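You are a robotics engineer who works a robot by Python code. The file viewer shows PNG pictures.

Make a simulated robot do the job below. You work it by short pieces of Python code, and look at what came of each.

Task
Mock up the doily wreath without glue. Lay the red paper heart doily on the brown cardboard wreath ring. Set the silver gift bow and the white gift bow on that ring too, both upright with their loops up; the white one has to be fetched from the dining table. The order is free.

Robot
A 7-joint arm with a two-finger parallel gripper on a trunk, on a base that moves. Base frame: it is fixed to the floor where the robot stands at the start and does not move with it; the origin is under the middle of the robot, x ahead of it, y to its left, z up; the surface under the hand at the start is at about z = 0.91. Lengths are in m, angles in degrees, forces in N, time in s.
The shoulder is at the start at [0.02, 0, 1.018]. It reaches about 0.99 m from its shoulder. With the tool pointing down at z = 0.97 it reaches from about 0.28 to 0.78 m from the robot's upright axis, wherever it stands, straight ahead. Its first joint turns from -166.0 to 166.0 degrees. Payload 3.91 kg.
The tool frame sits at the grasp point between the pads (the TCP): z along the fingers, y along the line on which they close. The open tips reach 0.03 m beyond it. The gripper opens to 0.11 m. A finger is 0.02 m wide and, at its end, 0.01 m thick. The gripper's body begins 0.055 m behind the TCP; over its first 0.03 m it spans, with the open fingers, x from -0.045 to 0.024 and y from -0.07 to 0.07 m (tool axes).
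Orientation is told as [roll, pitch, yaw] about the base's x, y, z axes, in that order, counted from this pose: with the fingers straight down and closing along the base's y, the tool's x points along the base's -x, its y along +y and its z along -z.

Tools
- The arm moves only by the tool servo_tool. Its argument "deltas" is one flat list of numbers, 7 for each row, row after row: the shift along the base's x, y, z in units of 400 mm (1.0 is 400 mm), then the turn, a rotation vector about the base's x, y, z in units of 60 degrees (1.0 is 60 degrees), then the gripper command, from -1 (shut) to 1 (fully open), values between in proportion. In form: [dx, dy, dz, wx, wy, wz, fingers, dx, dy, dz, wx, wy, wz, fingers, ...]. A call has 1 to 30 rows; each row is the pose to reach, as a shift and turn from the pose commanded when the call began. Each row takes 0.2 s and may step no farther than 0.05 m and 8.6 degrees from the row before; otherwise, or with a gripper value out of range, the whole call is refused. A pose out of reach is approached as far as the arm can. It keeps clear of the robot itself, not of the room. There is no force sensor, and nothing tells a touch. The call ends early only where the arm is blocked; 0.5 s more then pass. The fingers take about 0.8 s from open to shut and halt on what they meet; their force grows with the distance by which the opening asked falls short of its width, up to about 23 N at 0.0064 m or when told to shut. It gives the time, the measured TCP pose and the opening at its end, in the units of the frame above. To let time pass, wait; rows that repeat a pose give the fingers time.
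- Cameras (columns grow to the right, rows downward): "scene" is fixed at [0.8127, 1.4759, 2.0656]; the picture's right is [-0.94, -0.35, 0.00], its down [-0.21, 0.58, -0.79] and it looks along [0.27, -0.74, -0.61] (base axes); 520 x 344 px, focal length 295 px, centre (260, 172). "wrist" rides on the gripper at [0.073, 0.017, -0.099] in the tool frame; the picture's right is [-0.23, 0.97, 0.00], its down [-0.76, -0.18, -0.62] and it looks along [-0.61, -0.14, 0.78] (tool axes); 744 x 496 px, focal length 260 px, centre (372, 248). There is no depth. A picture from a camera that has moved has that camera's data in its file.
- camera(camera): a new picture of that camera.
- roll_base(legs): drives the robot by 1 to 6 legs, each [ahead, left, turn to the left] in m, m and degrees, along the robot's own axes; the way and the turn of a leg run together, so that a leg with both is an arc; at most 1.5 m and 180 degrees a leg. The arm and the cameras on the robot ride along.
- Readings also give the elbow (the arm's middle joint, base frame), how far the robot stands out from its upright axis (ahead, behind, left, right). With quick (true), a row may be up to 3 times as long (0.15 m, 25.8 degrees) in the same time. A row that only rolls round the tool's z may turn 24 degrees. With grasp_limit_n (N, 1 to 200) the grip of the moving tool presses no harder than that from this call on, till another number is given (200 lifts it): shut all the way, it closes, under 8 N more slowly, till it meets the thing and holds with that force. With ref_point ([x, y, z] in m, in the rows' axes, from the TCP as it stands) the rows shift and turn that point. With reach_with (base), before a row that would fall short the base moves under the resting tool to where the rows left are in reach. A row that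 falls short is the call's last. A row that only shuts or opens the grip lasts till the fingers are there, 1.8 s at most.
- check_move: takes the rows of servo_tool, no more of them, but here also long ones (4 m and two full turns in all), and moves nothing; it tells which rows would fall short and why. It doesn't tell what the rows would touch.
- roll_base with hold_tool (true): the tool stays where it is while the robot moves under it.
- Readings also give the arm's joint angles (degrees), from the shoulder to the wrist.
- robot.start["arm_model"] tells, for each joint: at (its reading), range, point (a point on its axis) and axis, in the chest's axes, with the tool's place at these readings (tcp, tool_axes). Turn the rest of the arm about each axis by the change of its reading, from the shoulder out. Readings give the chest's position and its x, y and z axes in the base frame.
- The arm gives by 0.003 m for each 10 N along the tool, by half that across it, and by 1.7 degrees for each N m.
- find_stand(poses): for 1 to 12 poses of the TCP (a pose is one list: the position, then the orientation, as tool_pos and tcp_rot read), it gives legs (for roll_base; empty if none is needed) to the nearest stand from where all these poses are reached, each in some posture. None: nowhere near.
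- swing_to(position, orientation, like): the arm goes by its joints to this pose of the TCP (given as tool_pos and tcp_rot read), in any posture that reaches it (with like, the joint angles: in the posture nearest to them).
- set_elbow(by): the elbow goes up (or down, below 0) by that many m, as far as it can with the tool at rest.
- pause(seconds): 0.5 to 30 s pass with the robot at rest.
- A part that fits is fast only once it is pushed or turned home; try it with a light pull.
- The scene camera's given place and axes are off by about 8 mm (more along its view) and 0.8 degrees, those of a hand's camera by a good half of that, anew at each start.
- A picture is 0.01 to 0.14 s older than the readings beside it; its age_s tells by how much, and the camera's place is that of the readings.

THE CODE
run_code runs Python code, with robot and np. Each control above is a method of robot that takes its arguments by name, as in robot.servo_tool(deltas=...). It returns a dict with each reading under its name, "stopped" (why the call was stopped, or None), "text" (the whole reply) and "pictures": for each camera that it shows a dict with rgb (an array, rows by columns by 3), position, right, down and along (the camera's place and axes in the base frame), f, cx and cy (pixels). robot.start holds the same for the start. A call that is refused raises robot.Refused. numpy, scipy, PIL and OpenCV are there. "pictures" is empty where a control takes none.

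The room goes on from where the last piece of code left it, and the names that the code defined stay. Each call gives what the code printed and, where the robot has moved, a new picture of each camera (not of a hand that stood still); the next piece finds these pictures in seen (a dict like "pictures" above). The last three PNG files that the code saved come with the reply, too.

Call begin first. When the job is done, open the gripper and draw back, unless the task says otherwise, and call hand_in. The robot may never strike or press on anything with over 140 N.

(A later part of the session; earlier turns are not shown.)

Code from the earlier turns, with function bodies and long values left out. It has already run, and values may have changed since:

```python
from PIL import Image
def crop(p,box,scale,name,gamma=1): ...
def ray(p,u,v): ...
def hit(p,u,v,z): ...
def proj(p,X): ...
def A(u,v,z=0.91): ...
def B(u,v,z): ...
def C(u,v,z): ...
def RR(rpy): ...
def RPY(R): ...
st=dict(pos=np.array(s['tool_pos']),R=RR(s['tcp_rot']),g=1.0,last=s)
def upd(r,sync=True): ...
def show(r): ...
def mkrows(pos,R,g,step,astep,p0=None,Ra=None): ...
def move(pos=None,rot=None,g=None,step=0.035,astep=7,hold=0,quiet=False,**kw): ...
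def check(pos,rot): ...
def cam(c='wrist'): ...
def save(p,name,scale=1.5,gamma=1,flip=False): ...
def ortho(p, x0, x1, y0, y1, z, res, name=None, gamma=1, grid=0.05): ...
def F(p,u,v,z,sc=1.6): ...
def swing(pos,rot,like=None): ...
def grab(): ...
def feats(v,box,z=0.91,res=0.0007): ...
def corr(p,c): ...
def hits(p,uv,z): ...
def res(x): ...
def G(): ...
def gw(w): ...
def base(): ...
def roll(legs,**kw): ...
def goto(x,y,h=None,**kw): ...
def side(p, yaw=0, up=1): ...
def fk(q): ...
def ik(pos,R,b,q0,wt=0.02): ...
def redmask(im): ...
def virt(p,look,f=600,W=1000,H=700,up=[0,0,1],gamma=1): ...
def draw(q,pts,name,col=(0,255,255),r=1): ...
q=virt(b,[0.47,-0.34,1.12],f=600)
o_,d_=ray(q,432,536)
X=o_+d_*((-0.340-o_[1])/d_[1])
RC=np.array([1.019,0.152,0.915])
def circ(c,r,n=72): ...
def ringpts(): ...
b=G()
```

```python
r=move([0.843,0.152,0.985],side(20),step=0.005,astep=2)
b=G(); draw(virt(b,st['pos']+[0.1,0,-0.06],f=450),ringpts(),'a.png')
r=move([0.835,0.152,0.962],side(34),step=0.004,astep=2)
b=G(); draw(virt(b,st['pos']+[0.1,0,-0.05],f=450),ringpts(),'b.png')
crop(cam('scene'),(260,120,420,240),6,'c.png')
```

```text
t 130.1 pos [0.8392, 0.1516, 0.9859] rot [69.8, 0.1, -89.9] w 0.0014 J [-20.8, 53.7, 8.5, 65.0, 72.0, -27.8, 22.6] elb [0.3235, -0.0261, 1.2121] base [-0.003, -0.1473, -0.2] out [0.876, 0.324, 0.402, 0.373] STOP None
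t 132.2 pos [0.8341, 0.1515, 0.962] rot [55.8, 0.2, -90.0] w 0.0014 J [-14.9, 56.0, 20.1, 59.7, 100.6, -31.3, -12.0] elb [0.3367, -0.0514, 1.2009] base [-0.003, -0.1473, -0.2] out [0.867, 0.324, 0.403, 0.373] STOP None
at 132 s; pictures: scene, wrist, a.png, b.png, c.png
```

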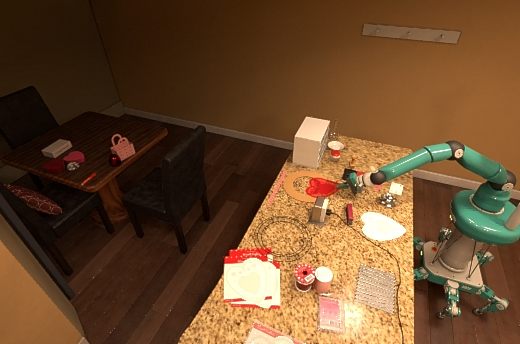

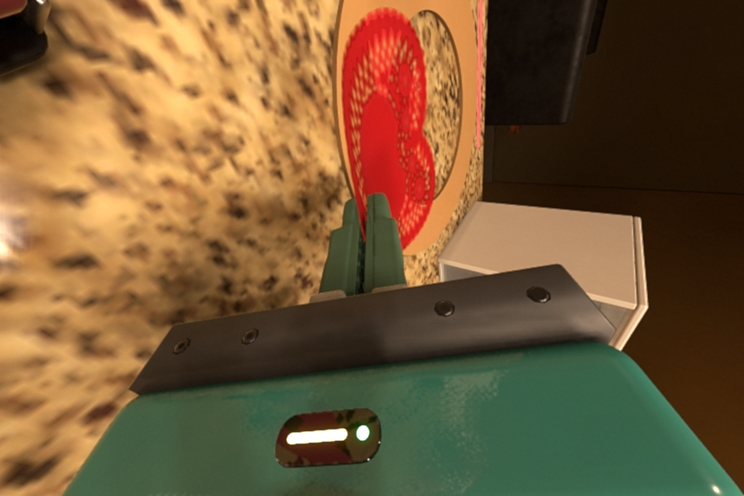

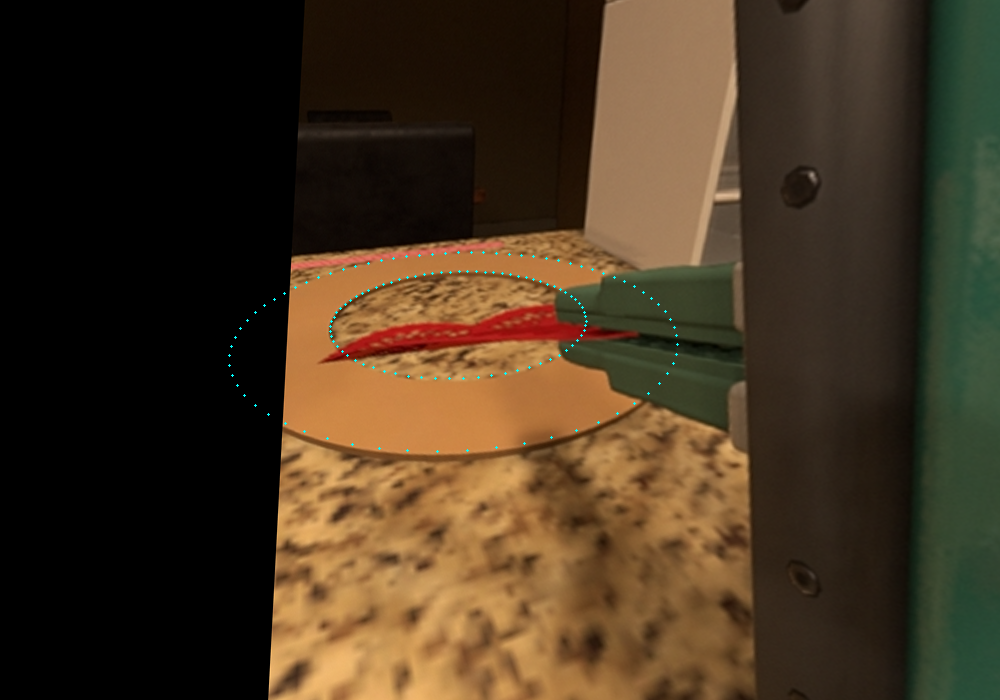

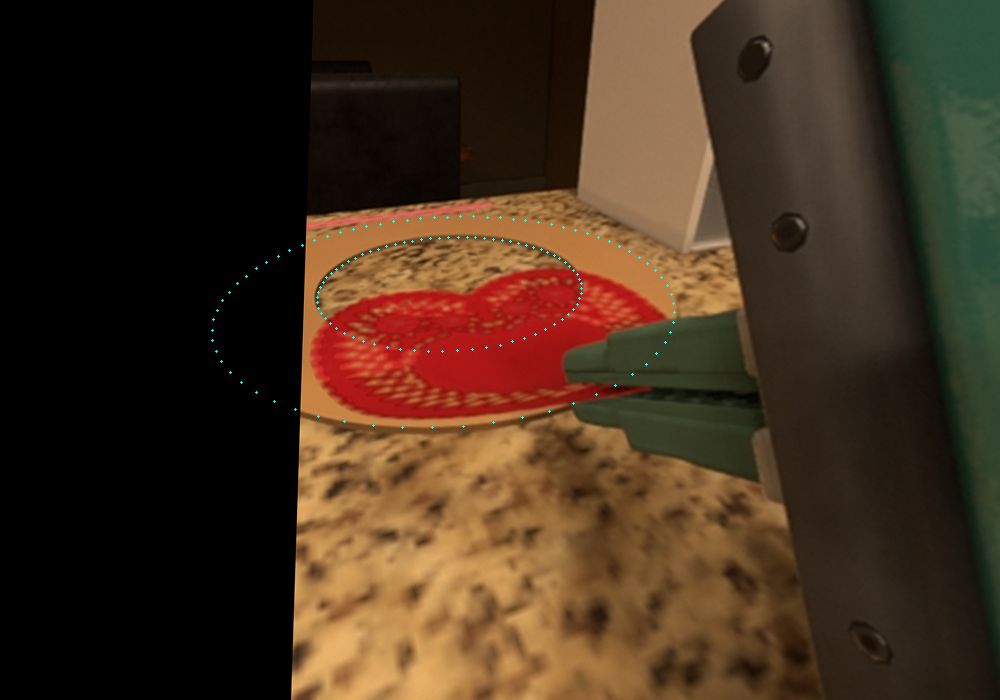

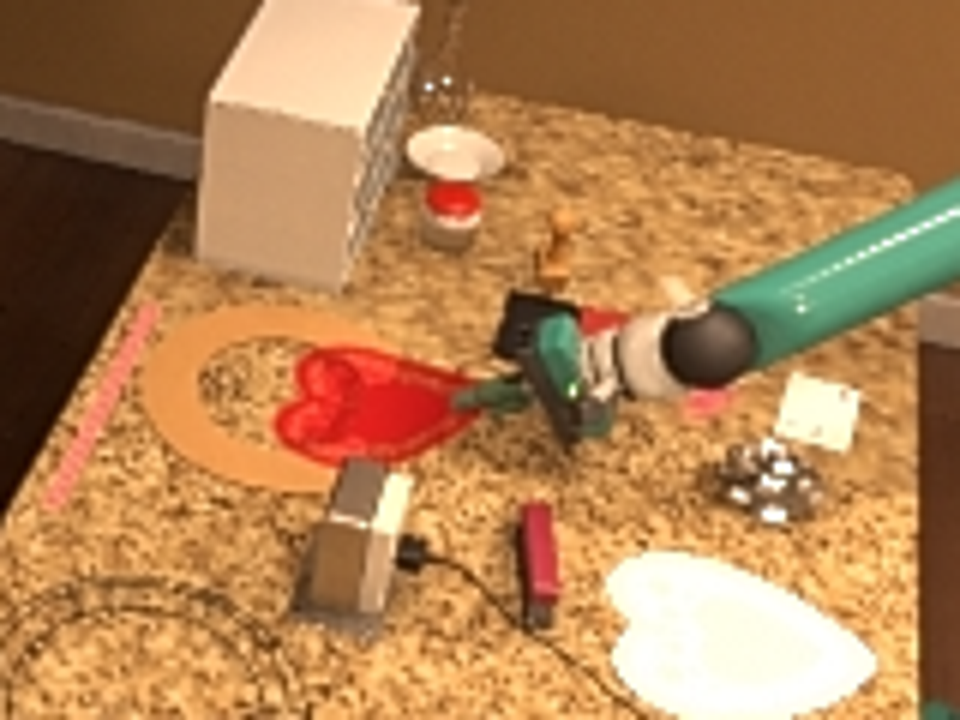

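```python
r=move(g=gw(0.008)); r=move(g=gw(0.016)); r=move(g=gw(0.026),hold=1)
b=G(); ortho(b,0.78,1.2,-0.02,0.32,0.915,0.0006,'a.png')
r=move([0.818,0.152,0.958],side(40),step=0.003,astep=1.5)
b=G(); ortho(b,0.78,1.2,-0.02,0.32,0.915,0.0006,'b.png')
crop(cam('scene'),(260,120,420,240),6,'c.png')
```

```text
t 132.8 pos [0.8344, 0.1512, 0.9617] rot [55.8, 0.2, -90.0] w 0.0075 J [-14.9, 56.0, 20.1, 59.7, 100.6, -31.3, -12.0] elb [0.3367, -0.0514, 1.2009] base [-0.0029, -0.1473, -0.2] out [0.869, 0.324, 0.403, 0.373] STOP None
t 133.4 pos [0.8344, 0.1512, 0.9618] rot [55.8, 0.2, -90.0] w 0.0164 J [-14.9, 56.0, 20.1, 59.7, 100.6, -31.3, -12.0] elb [0.3367, -0.0514, 1.2009] base [-0.003, -0.1473, -0.2] out [0.871, 0.324, 0.403, 0.373] STOP None
t 134.2 pos [0.8344, 0.1512, 0.9618] rot [55.8, 0.2, -90.0] w 0.0264 J [-14.9, 56.0, 20.1, 59.7, 100.6, -31.3, -12.0] elb [0.3367, -0.0514, 1.2009] base [-0.003, -0.1473, -0.2] out [0.874, 0.324, 0.403, 0.373] STOP None
t 135.8 pos [0.8165, 0.152, 0.958] rot [50.3, 0.1, -90.0] w 0.0264 J [-12.5, 55.2, 24.8, 61.0, 107.0, -35.0, -19.7] elb [0.337, -0.0626, 1.2057] base [-0.003, -0.1473, -0.2] out [0.857, 0.324, 0.403, 0.373] STOP None
at 136 s; pictures: scene, wrist, a.png, b.png, c.png
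```

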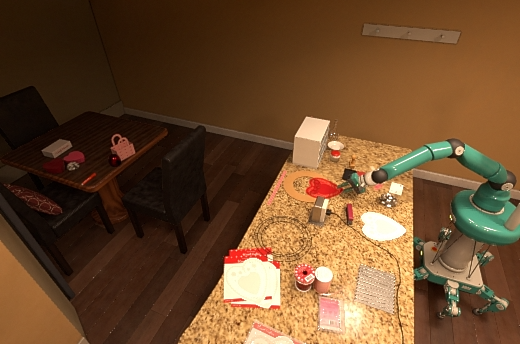

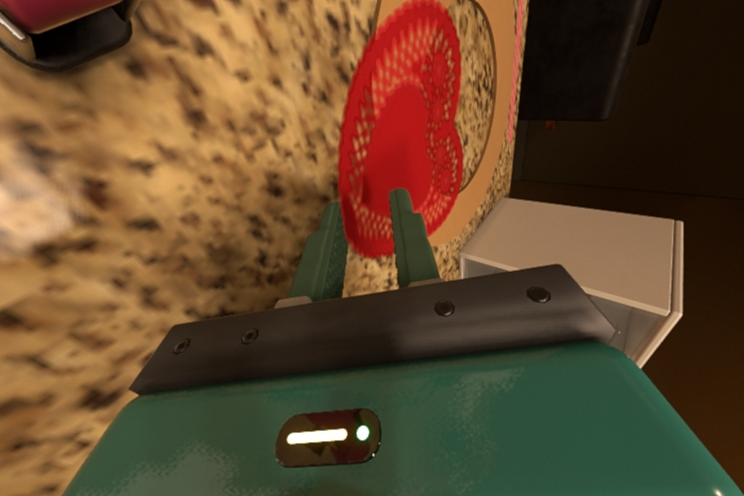

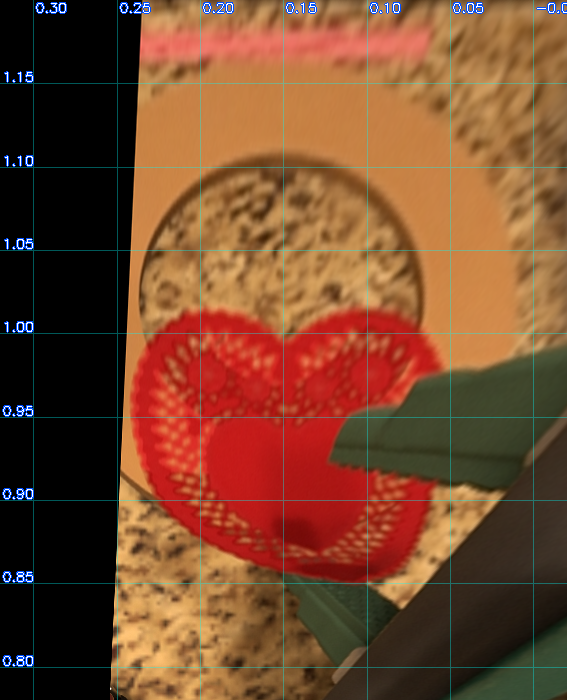

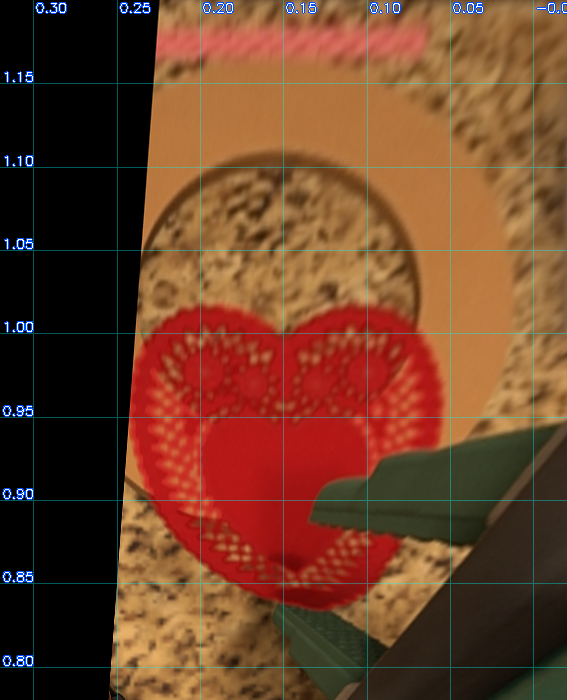

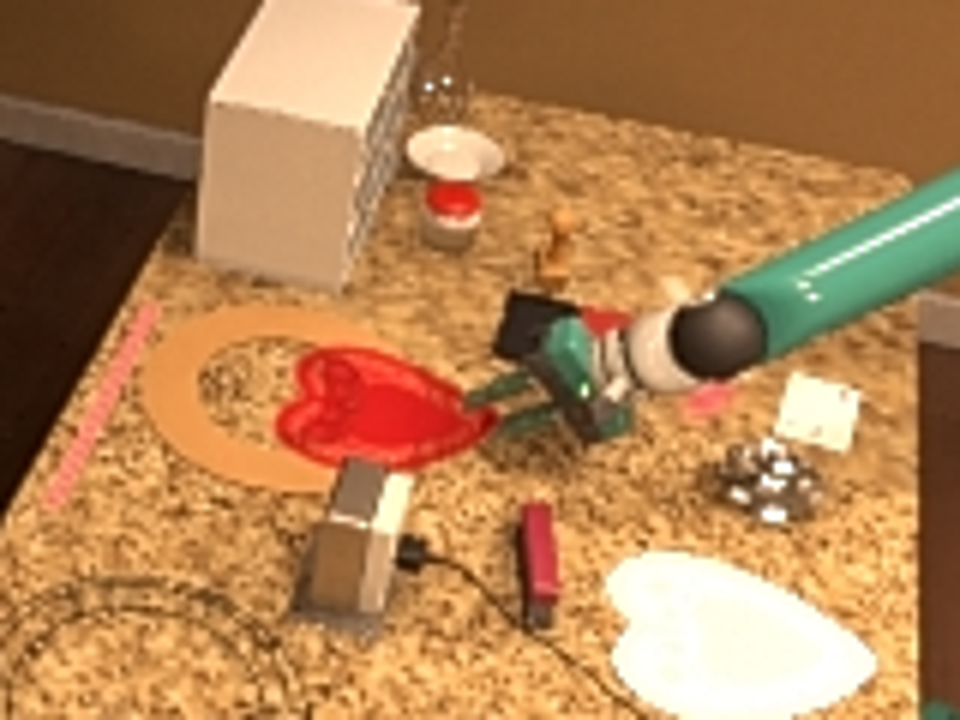

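```python
r=move([0.795,0.152,0.955],side(42),step=0.003,astep=1.5)
r=move([0.765,0.152,0.957],side(42),step=0.004,astep=1.5)
b=G(); ortho(b,0.75,1.2,-0.02,0.32,0.915,0.0006,'a.png')
r=move([0.74,0.152,1.0],side(42),step=0.01)
r=move([0.76,0.152,1.15],side(45),step=0.03)
b=G(); ortho(b,0.75,1.2,-0.02,0.32,0.915,0.0006,'b.png')
crop(cam('scene'),(260,120,420,240),6,'c.png')
```

```text
t 138.0 pos [0.7938, 0.1522, 0.9553] rot [48.1, 0.0, -90.1] w 0.0264 J [-12.0, 52.2, 25.2, 66.3, 107.3, -35.5, -18.0] elb [0.3303, -0.0627, 1.2228] base [-0.003, -0.1473, -0.2] out [0.834, 0.324, 0.403, 0.373] STOP None
t 139.8 pos [0.7635, 0.1519, 0.9574] rot [48.2, 0.1, -90.1] w 0.0264 J [-13.3, 47.2, 22.4, 74.3, 105.7, -33.6, -11.9] elb [0.3105, -0.0649, 1.2503] base [-0.003, -0.1473, -0.2] out [0.803, 0.324, 0.403, 0.373] STOP None
t 141.4 pos [0.7382, 0.1507, 0.9997] rot [48.1, 0.0, -90.1] w 0.0264 J [-12.0, 41.3, 24.7, 78.6, 108.3, -35.6, -13.7] elb [0.2871, -0.0768, 1.2774] base [-0.0029, -0.1473, -0.2] out [0.779, 0.324, 0.402, 0.373] STOP None
t 143.0 pos [0.7596, 0.1516, 1.1515] rot [44.9, -0.1, -90.0] w 0.0264 J [-8.6, 42.4, 36.7, 56.3, 123.7, -54.4, -40.5] elb [0.2908, -0.0836, 1.2781] base [-0.003, -0.1473, -0.2] out [0.8, 0.324, 0.402, 0.373] STOP None
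at 143 s; pictures: scene, wrist, a.png, b.png, c.png
```

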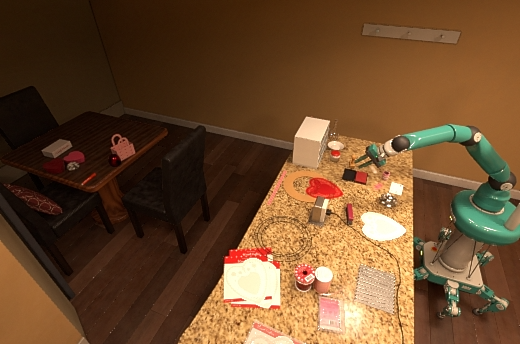

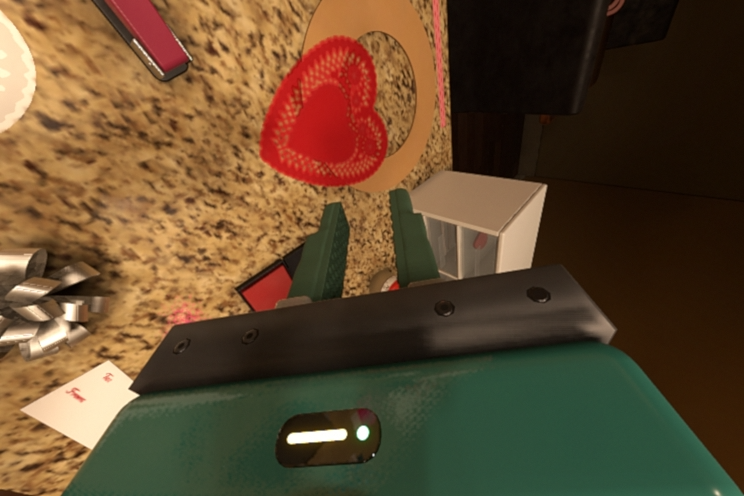

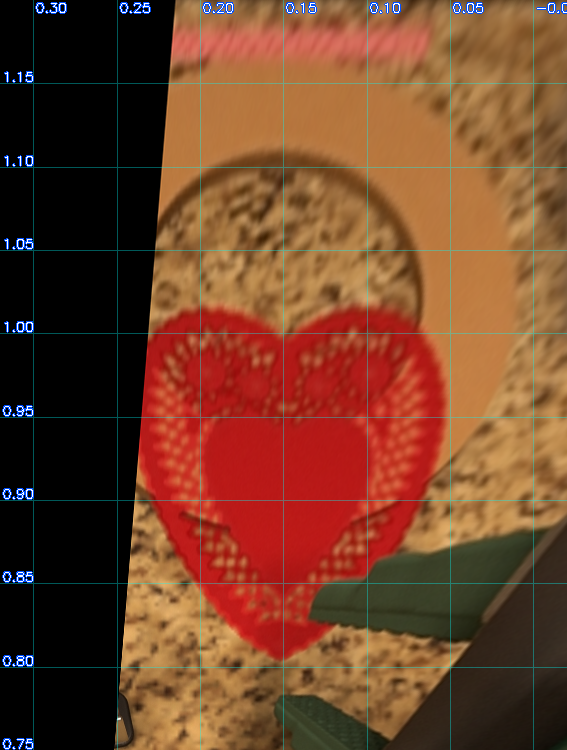

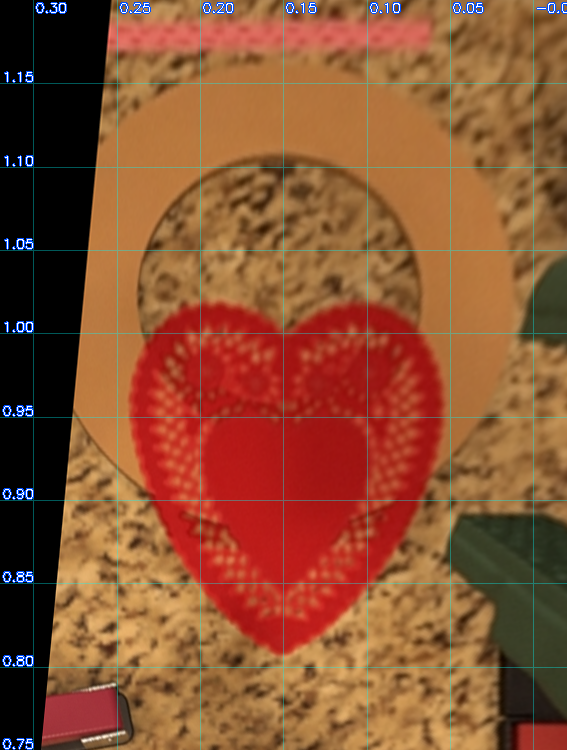

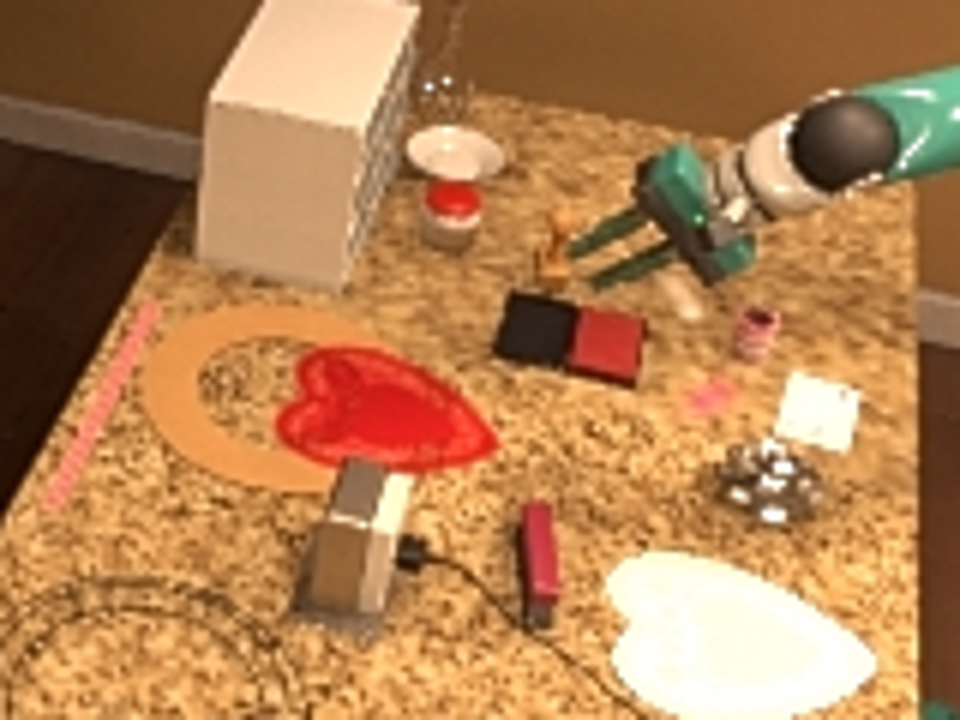

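```python
r=move([0.66,0.10,1.28],side(45),g=1)
q,e=ik([0.55,0.10,1.25],RR([0,0,0]),base(),[-25,10,0,80,0,90,25]); print(q,e)
r=swing([0.55,0.10,1.25],[0,0,0],q)
bv=[]
for pos,rot in [([0.62,0.12,1.06],[0,0,0]),([0.565,0.15,1.06],[0,0,70]),([0.565,0.09,1.06],[0,0,-70])]:
    move(pos,rot); bv.append(G())
ims=[ortho(v,0.49,0.65,0.04,0.20,0.93,0.0004,'t%d.png'%i,grid=0.02) for i,v in enumerate(bv)]
Image.fromarray(np.hstack([np.array(Image.open('t%d.png'%i)) for i in range(3)])).save('a.png')
```

```text
t 144.5 pos [0.6585, 0.0998, 1.2809] rot [45.1, 0.1, -89.9] w 0.11 J [2.0, 22.5, 42.2, 68.6, 135.6, -59.0, -46.1] elb [0.193, -0.1297, 1.3566] base [-0.003, -0.1473, -0.2] out [0.729, 0.324, 0.372, 0.373] STOP None
[-25.0844  25.9616   0.0326  53.312   -0.0113 100.722   24.9006] 0.010248941935931092
t 149.1 pos [0.5488, 0.0998, 1.2497] rot [-0.1, 0.0, 0.0] w 0.11 J [-23.9, 26.0, 2.3, 53.3, -1.2, 100.7, 25.6] elb [0.1986, -0.0639, 1.3369] base [-0.0029, -0.1473, -0.2] out [0.604, 0.324, 0.372, 0.373] STOP None
t 150.7 pos [0.6204, 0.1185, 1.0615] rot [-0.1, 0.0, 0.1] w 0.11 J [-22.9, 37.1, 2.1, 63.0, -1.4, 79.9, 24.6] elb [0.2559, -0.0457, 1.2957] base [-0.003, -0.1473, -0.2] out [0.675, 0.324, 0.372, 0.373] STOP None
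t 153.4 pos [0.5659, 0.1501, 1.0609] rot [-0.2, 0.1, 70.2] w 0.11 J [-19.6, 31.1, 14.0, 73.6, -7.5, 76.0, -36.9] elb [0.2275, -0.0614, 1.323] base [-0.0029, -0.1473, -0.2] out [0.638, 0.324, 0.372, 0.373] STOP None
t 157.9 pos [0.566, 0.0906, 1.0597] rot [0.3, 0.2, -69.9] w 0.11 J [-31.7, 26.5, -11.5, 80.4, 5.4, 73.4, 89.7] elb [0.1928, -0.0442, 1.3385] base [-0.003, -0.1473, -0.2] out [0.638, 0.324, 0.372, 0.373] STOP None
at 158 s; pictures: scene, wrist, t1.png, t2.png, a.png
```

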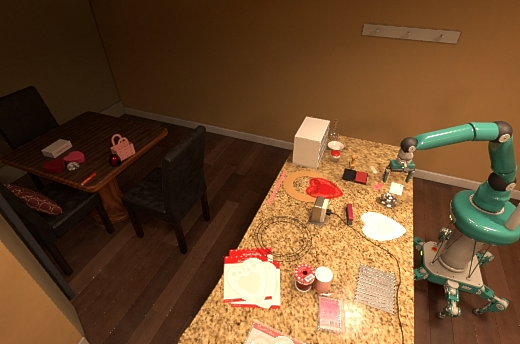

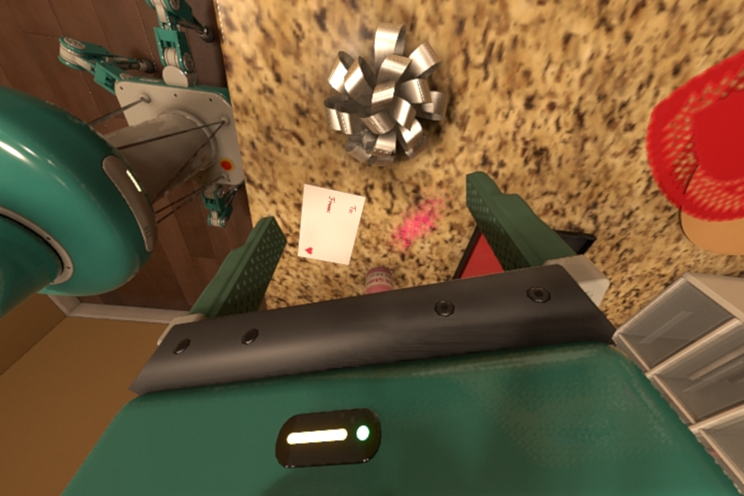

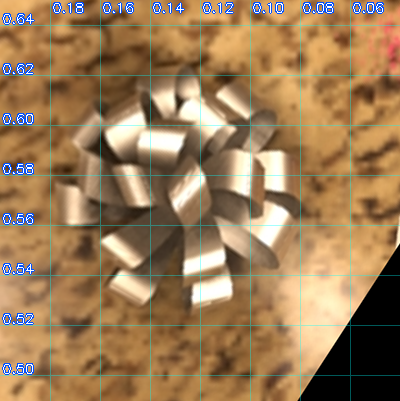

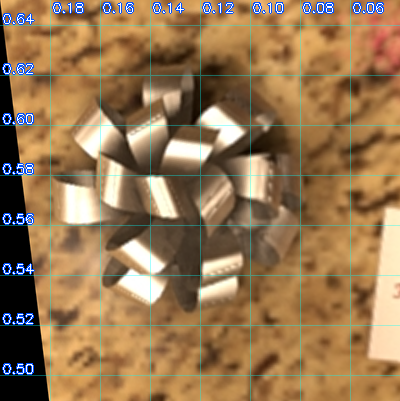

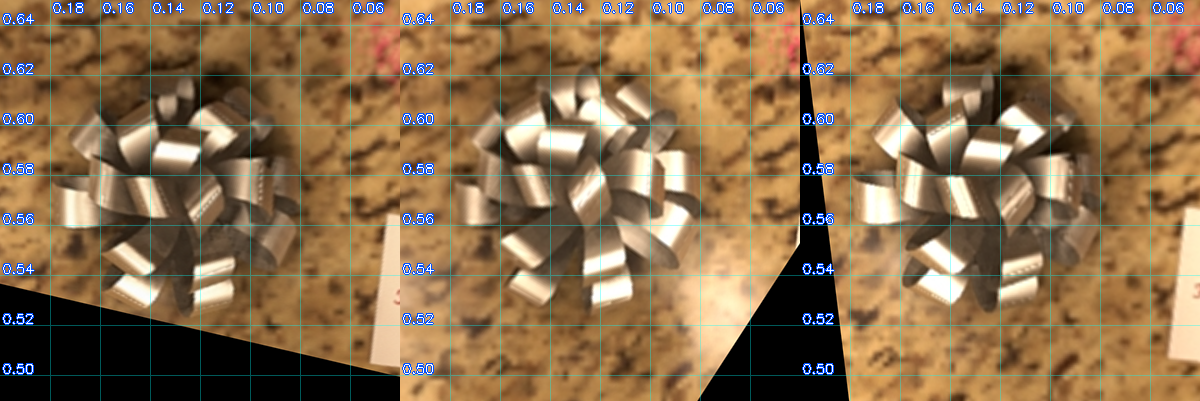

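```python
r=move([0.573,0.129,1.03],[0,0,7],g=1)
r=move([0.573,0.129,0.985],[0,0,7],step=0.01)
b=G(); crop(b,(220,40,540,300),3.5,'a.png')
ortho(b,0.49,0.65,0.04,0.22,0.926,0.00025,'b.png',grid=0.02)
```

```text
t 160.5 pos [0.5741, 0.1294, 1.0304] rot [0.1, 0.3, 7.2] w 0.11 J [-24.3, 31.2, 3.4, 76.9, -1.7, 72.1, 20.4] elb [0.2249, -0.0518, 1.3242] base [-0.003, -0.1473, -0.2] out [0.631, 0.324, 0.372, 0.373] STOP None
t 161.9 pos [0.5727, 0.1296, 0.9861] rot [0.1, 0.1, 6.9] w 0.11 J [-24.3, 33.1, 3.3, 80.6, -1.8, 66.5, 20.7] elb [0.2328, -0.0486, 1.3138] base [-0.003, -0.1473, -0.2] out [0.633, 0.324, 0.372, 0.373] STOP None
at 162 s; pictures: scene, wrist, a.png, b.png
```

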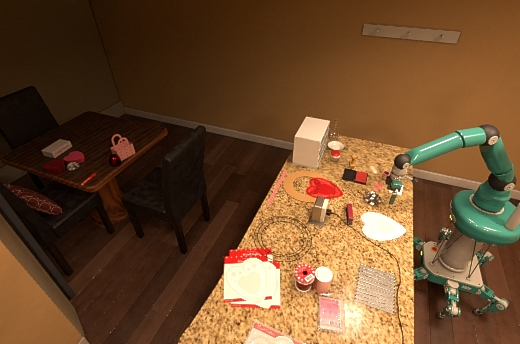

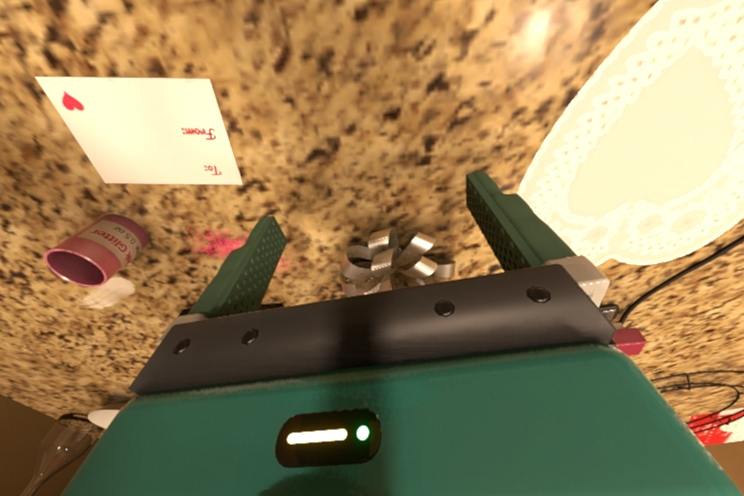

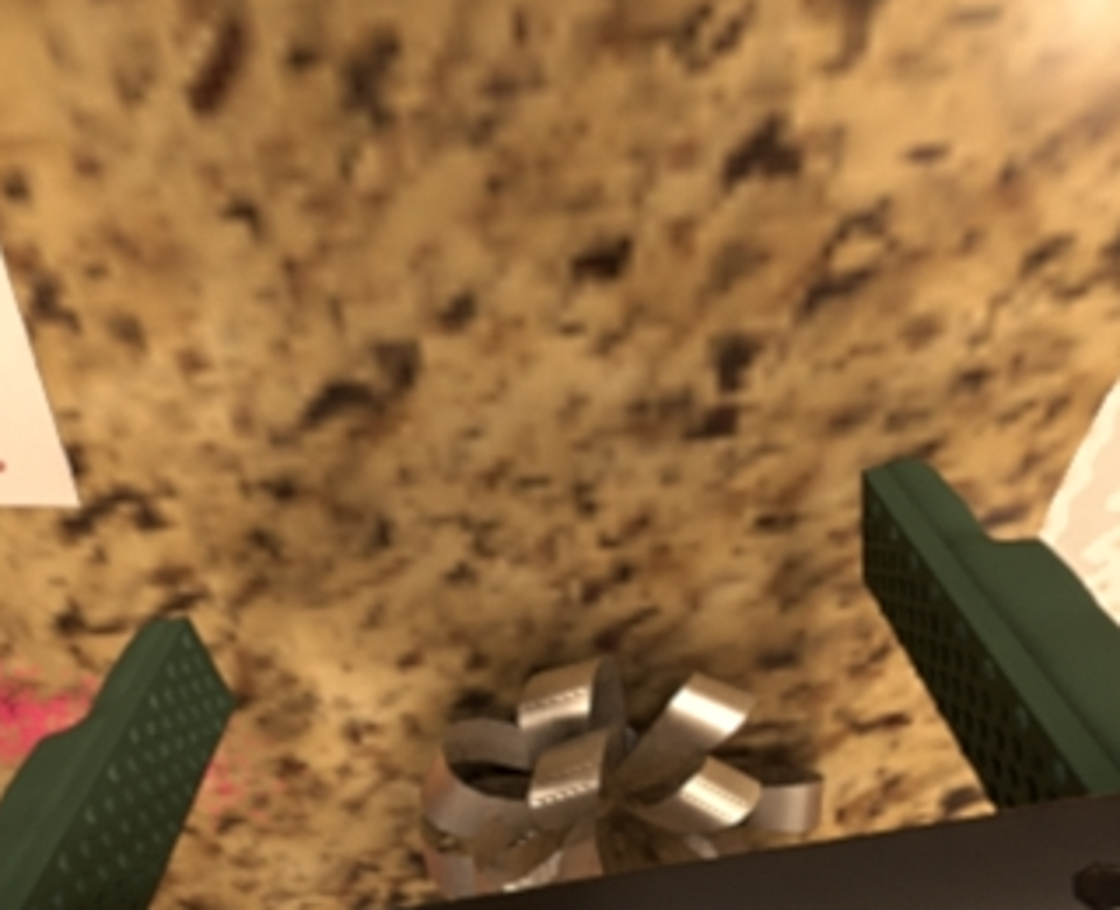

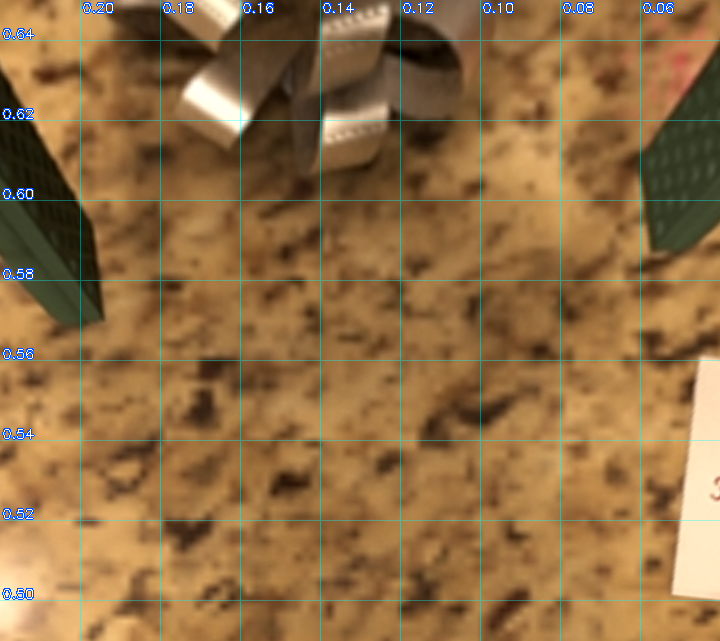

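```python
r=move([0.573,0.129,1.06],[0,0,7],step=0.015)
r=move([0.68,0.14,1.07],[0,0,7])
b=G(); ortho(b,0.55,0.78,0.02,0.27,0.928,0.0003,'a.png',grid=0.02)
robot.pause(seconds=2)
b2=G(); ortho(b2,0.55,0.78,0.02,0.27,0.928,0.0003,'b.png',grid=0.02)
crop(cam('scene'),(260,120,420,240),6,'c.png')
```

```text
t 163.6 pos [0.5759, 0.1293, 1.0606] rot [0.1, 0.2, 6.9] w 0.11 J [-24.3, 30.4, 3.4, 73.9, -1.7, 75.9, 20.6] elb [0.2214, -0.0549, 1.3251] base [-0.0029, -0.1473, -0.2] out [0.63, 0.324, 0.372, 0.373] STOP None
t 164.9 pos [0.6808, 0.1411, 1.0703] rot [0.1, 0.2, 6.9] w 0.11 J [-22.7, 53.0, 2.8, 33.9, -2.1, 93.2, 17.2] elb [0.3172, -0.0212, 1.2126] base [-0.003, -0.1473, -0.2] out [0.736, 0.324, 0.372, 0.373] STOP None
at 167 s; pictures: scene, wrist, a.png, b.png, c.png
```

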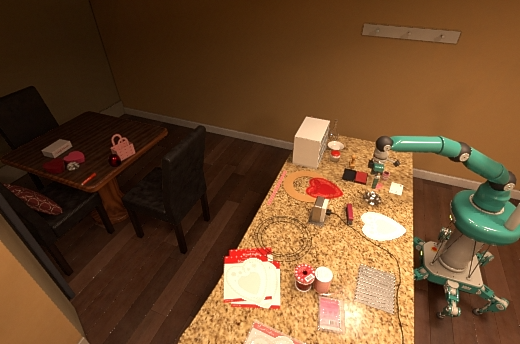

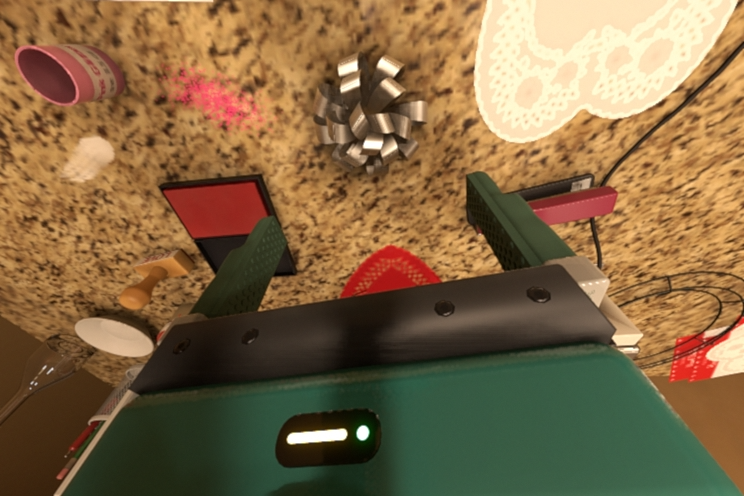

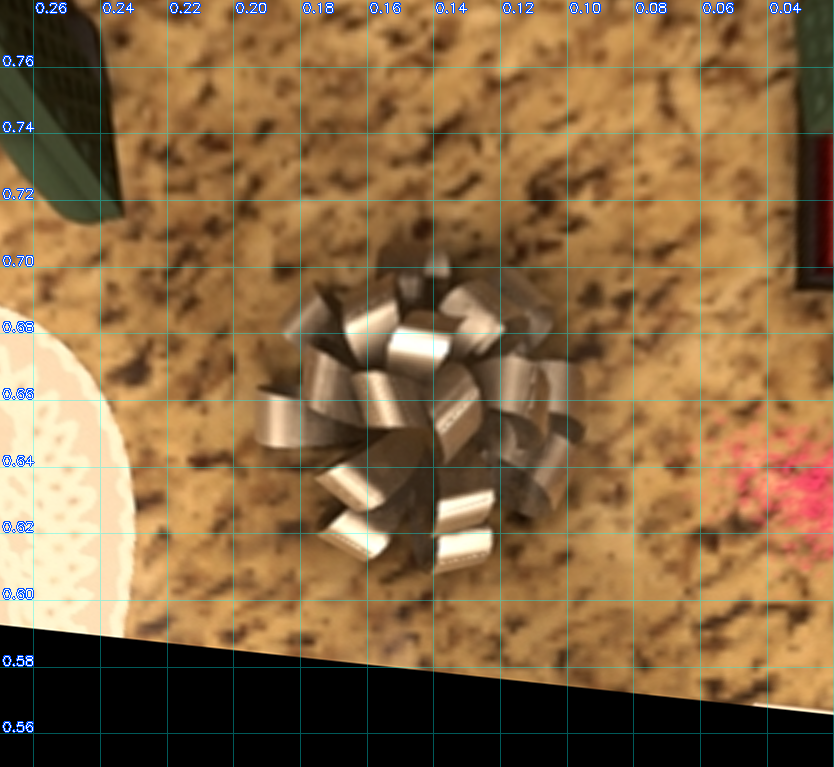

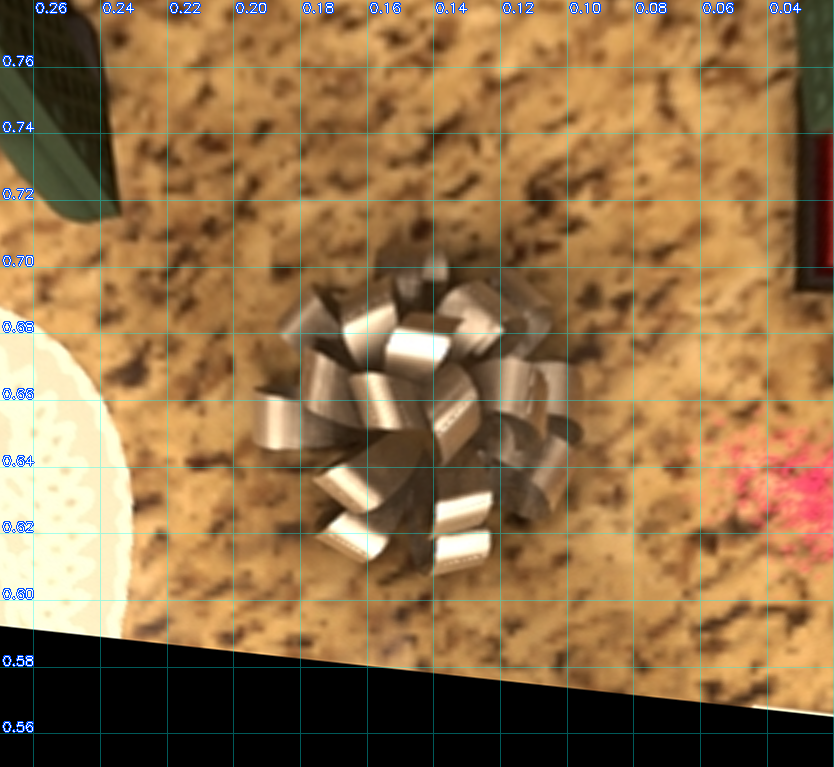

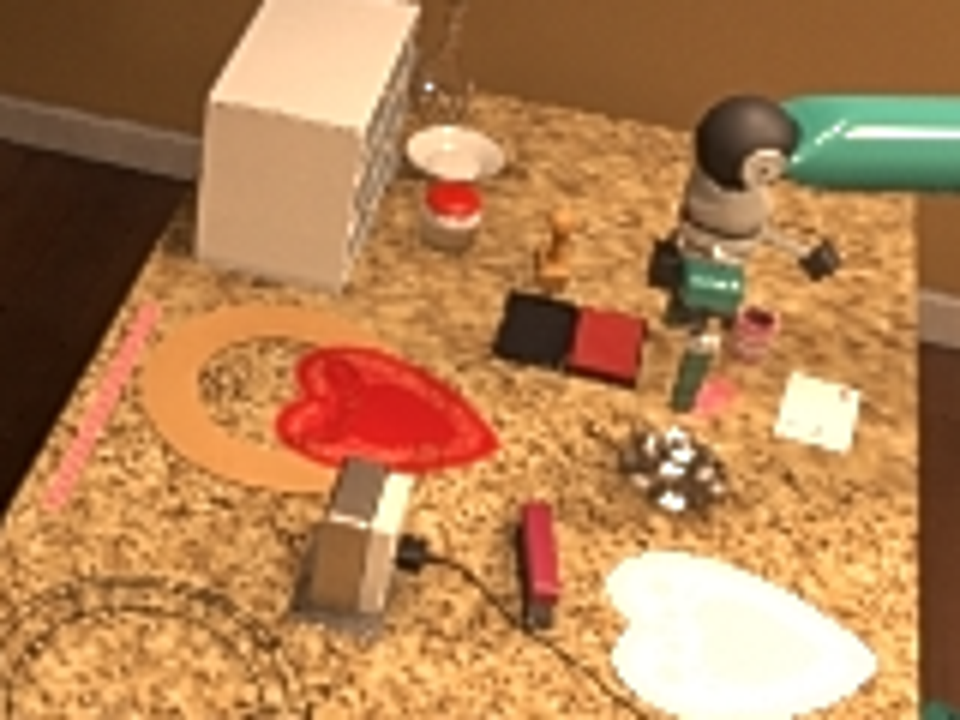

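```python
r=move([0.656,0.144,1.03],[0,0,7],step=0.02)
r=move([0.656,0.144,0.985],[0,0,7],step=0.01,hold=2)
b=G(); crop(b,(220,40,540,300),3.5,'a.png')
ortho(b,0.57,0.73,0.05,0.24,0.926,0.00025,'b.png',grid=0.02)
```

```text
t 168.0 pos [0.6571, 0.1434, 1.0312] rot [0.1, 0.1, 6.9] w 0.11 J [-23.3, 46.7, 2.9, 51.0, -2.0, 82.4, 18.5] elb [0.2943, -0.0263, 1.2517] base [-0.0029, -0.1473, -0.2] out [0.713, 0.324, 0.372, 0.373] STOP None
t 169.4 pos [0.6568, 0.1438, 0.9873] rot [0.1, 0.2, 6.9] w 0.11 J [-23.2, 47.4, 2.9, 56.1, -2.1, 76.6, 18.6] elb [0.2979, -0.0242, 1.2462] base [-0.003, -0.1473, -0.2] out [0.712, 0.324, 0.372, 0.373] STOP None
at 169 s; pictures: scene, wrist, a.png, b.png
```

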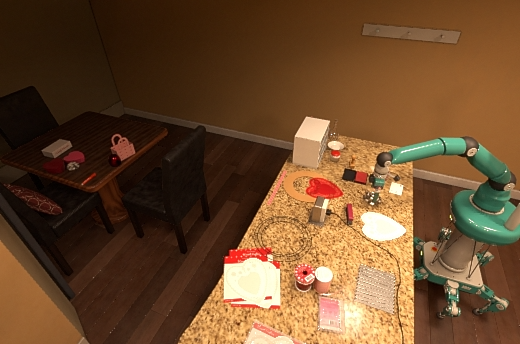

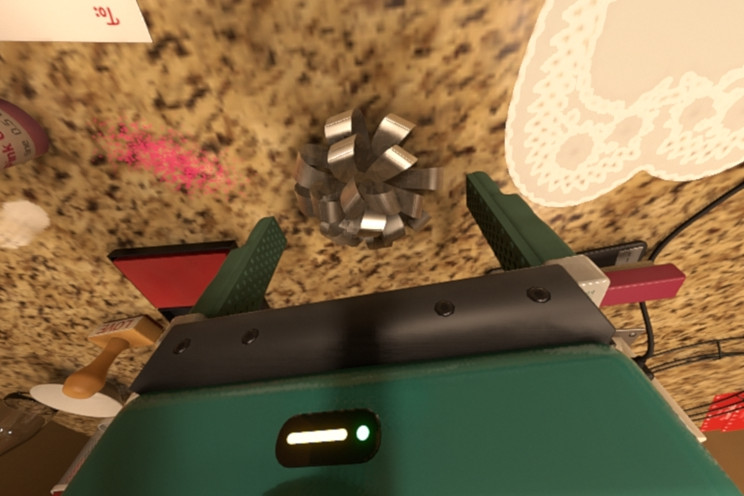

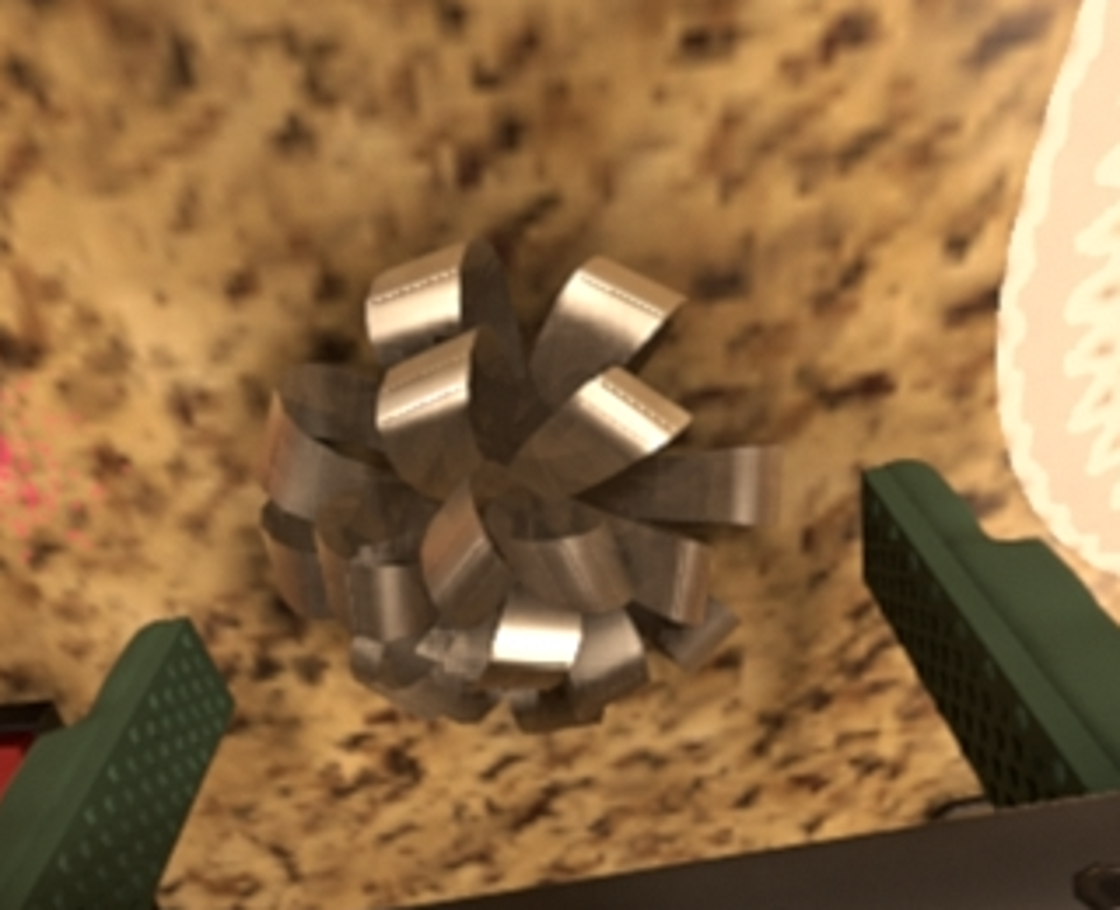

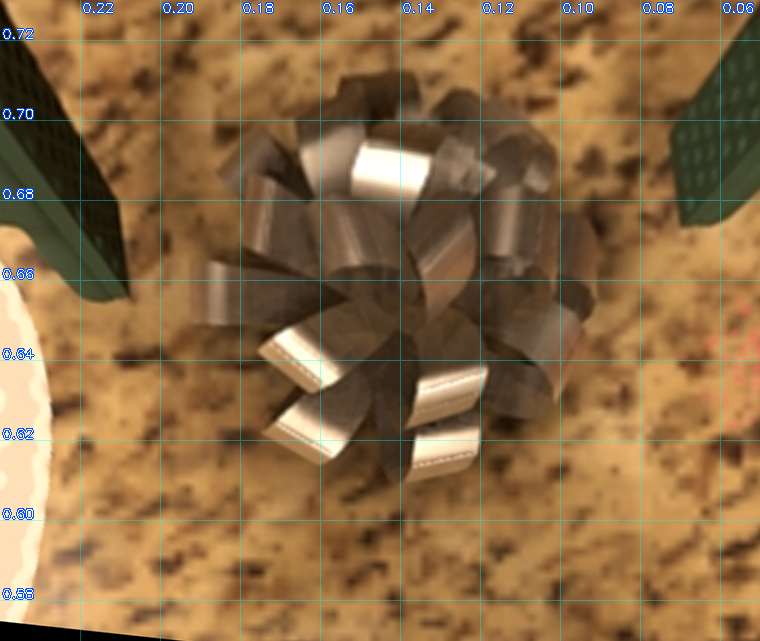

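```python
r=move([0.656,0.1425,0.9455],[0,0,7],step=0.006,hold=1)
b=G(); crop(b,(220,80,540,320),3.5,'a.png')
r=move(g=-1,grasp_limit_n=5)
r=move(hold=4)
b=G(); crop(b,(220,80,540,320),3.5,'b.png')
```

```text
t 171.1 pos [0.6577, 0.1416, 0.9458] rot [0.1, 0.2, 6.9] w 0.11 J [-23.1, 48.8, 2.8, 59.4, -2.1, 72.0, 18.5] elb [0.3022, -0.026, 1.2407] base [-0.003, -0.1473, -0.2] out [0.714, 0.324, 0.372, 0.373] STOP None
t 172.3 pos [0.6578, 0.1416, 0.9457] rot [0.1, 0.1, 6.9] w 0.0998 J [-23.1, 48.8, 2.8, 59.4, -2.1, 71.9, 18.5] elb [0.3022, -0.026, 1.2407] base [-0.003, -0.1473, -0.2] out [0.714, 0.324, 0.372, 0.373] STOP None
t 173.4 pos [0.6578, 0.1416, 0.9457] rot [0.1, 0.1, 6.9] w 0.0998 J [-23.1, 48.8, 2.8, 59.4, -2.1, 71.9, 18.5] elb [0.3022, -0.026, 1.2407] base [-0.003, -0.1473, -0.2] out [0.714, 0.324, 0.372, 0.373] STOP None
at 173 s; pictures: scene, wrist, a.png, b.png
```

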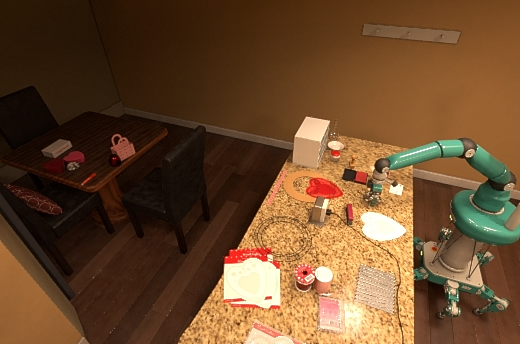

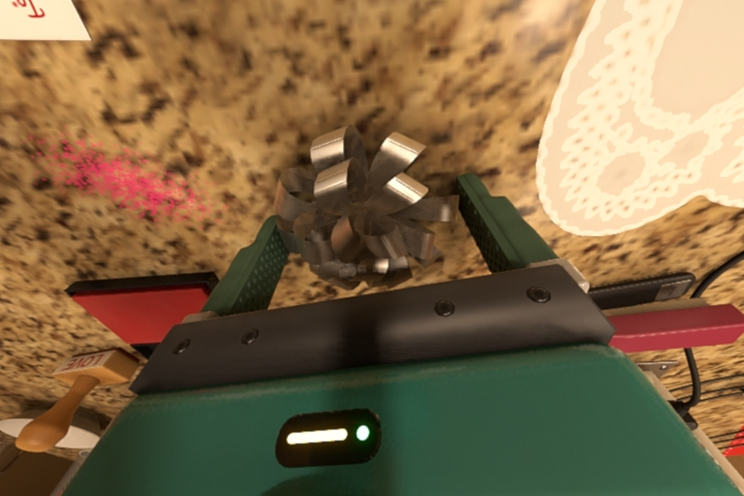

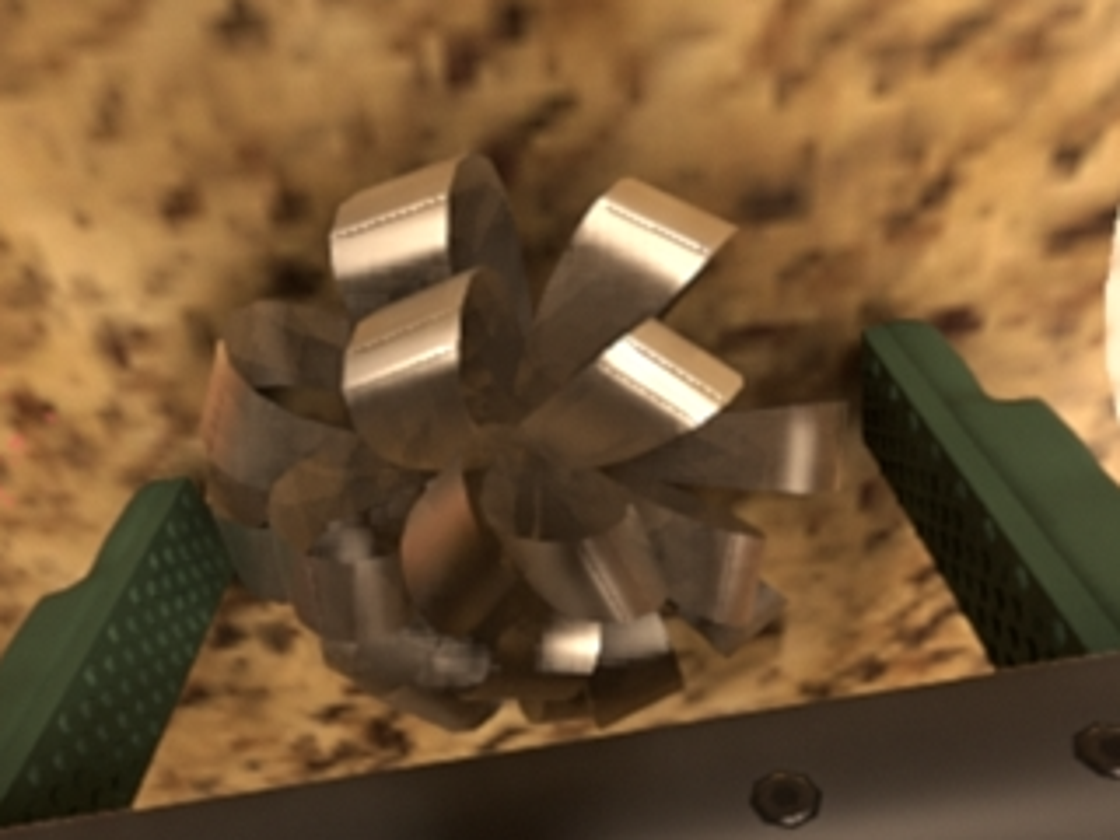

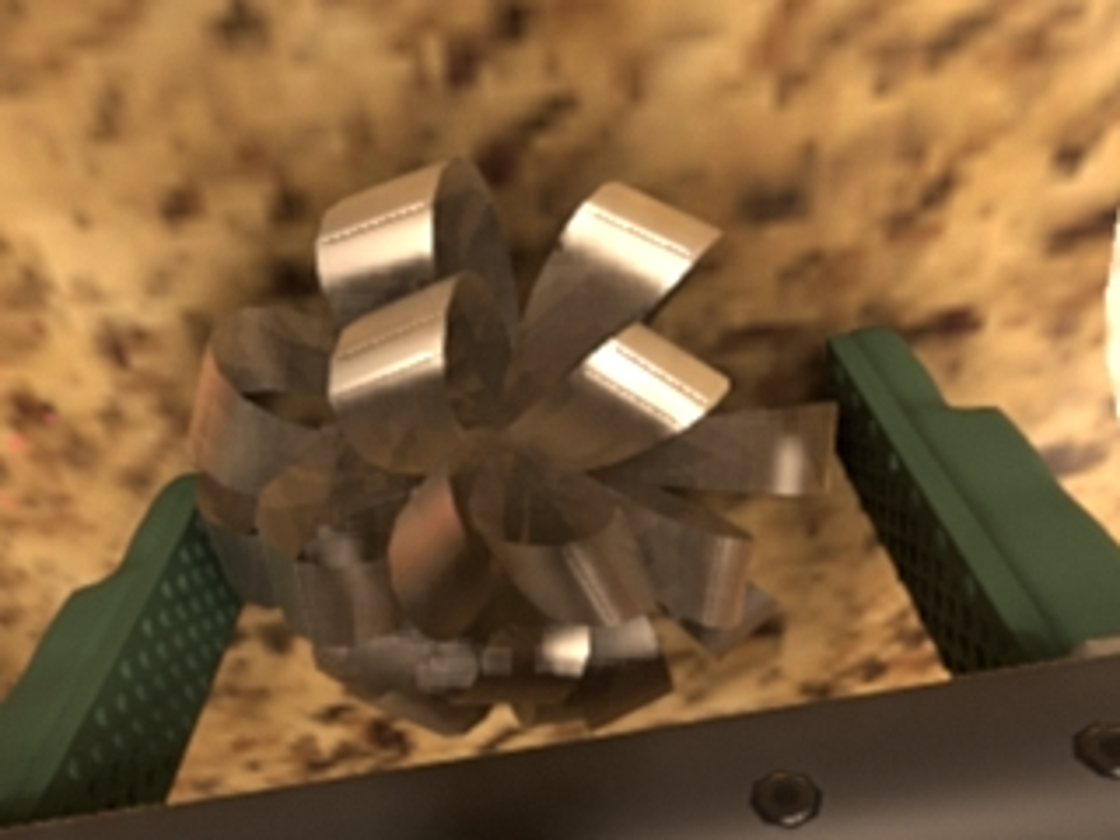

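```python
Sg=b
r=move([0.656,0.1425,0.975],step=0.005,hold=3)
b=G(); crop(b,(220,80,540,320),3.5,'a.png')
r=move([0.656,0.1425,1.06],step=0.015,hold=3)
b=G(); crop(b,(220,80,540,320),3.5,'b.png')
```

```text
t 175.3 pos [0.6577, 0.1431, 0.9754] rot [0.1, 0.1, 6.9] w 0.0998 J [-23.1, 47.6, 2.9, 57.3, -2.1, 75.2, 18.5] elb [0.2965, -0.0256, 1.2437] base [-0.003, -0.1473, -0.2] out [0.713, 0.324, 0.372, 0.373] STOP None
t 177.2 pos [0.6576, 0.1424, 1.0608] rot [0.1, 0.1, 6.9] w 0.0998 J [-23.2, 46.3, 2.9, 47.3, -2.0, 86.5, 18.3] elb [0.2958, -0.0265, 1.2504] base [-0.003, -0.1473, -0.2] out [0.712, 0.324, 0.372, 0.373] STOP None
at 177 s; pictures: scene, wrist, a.png, b.png
```

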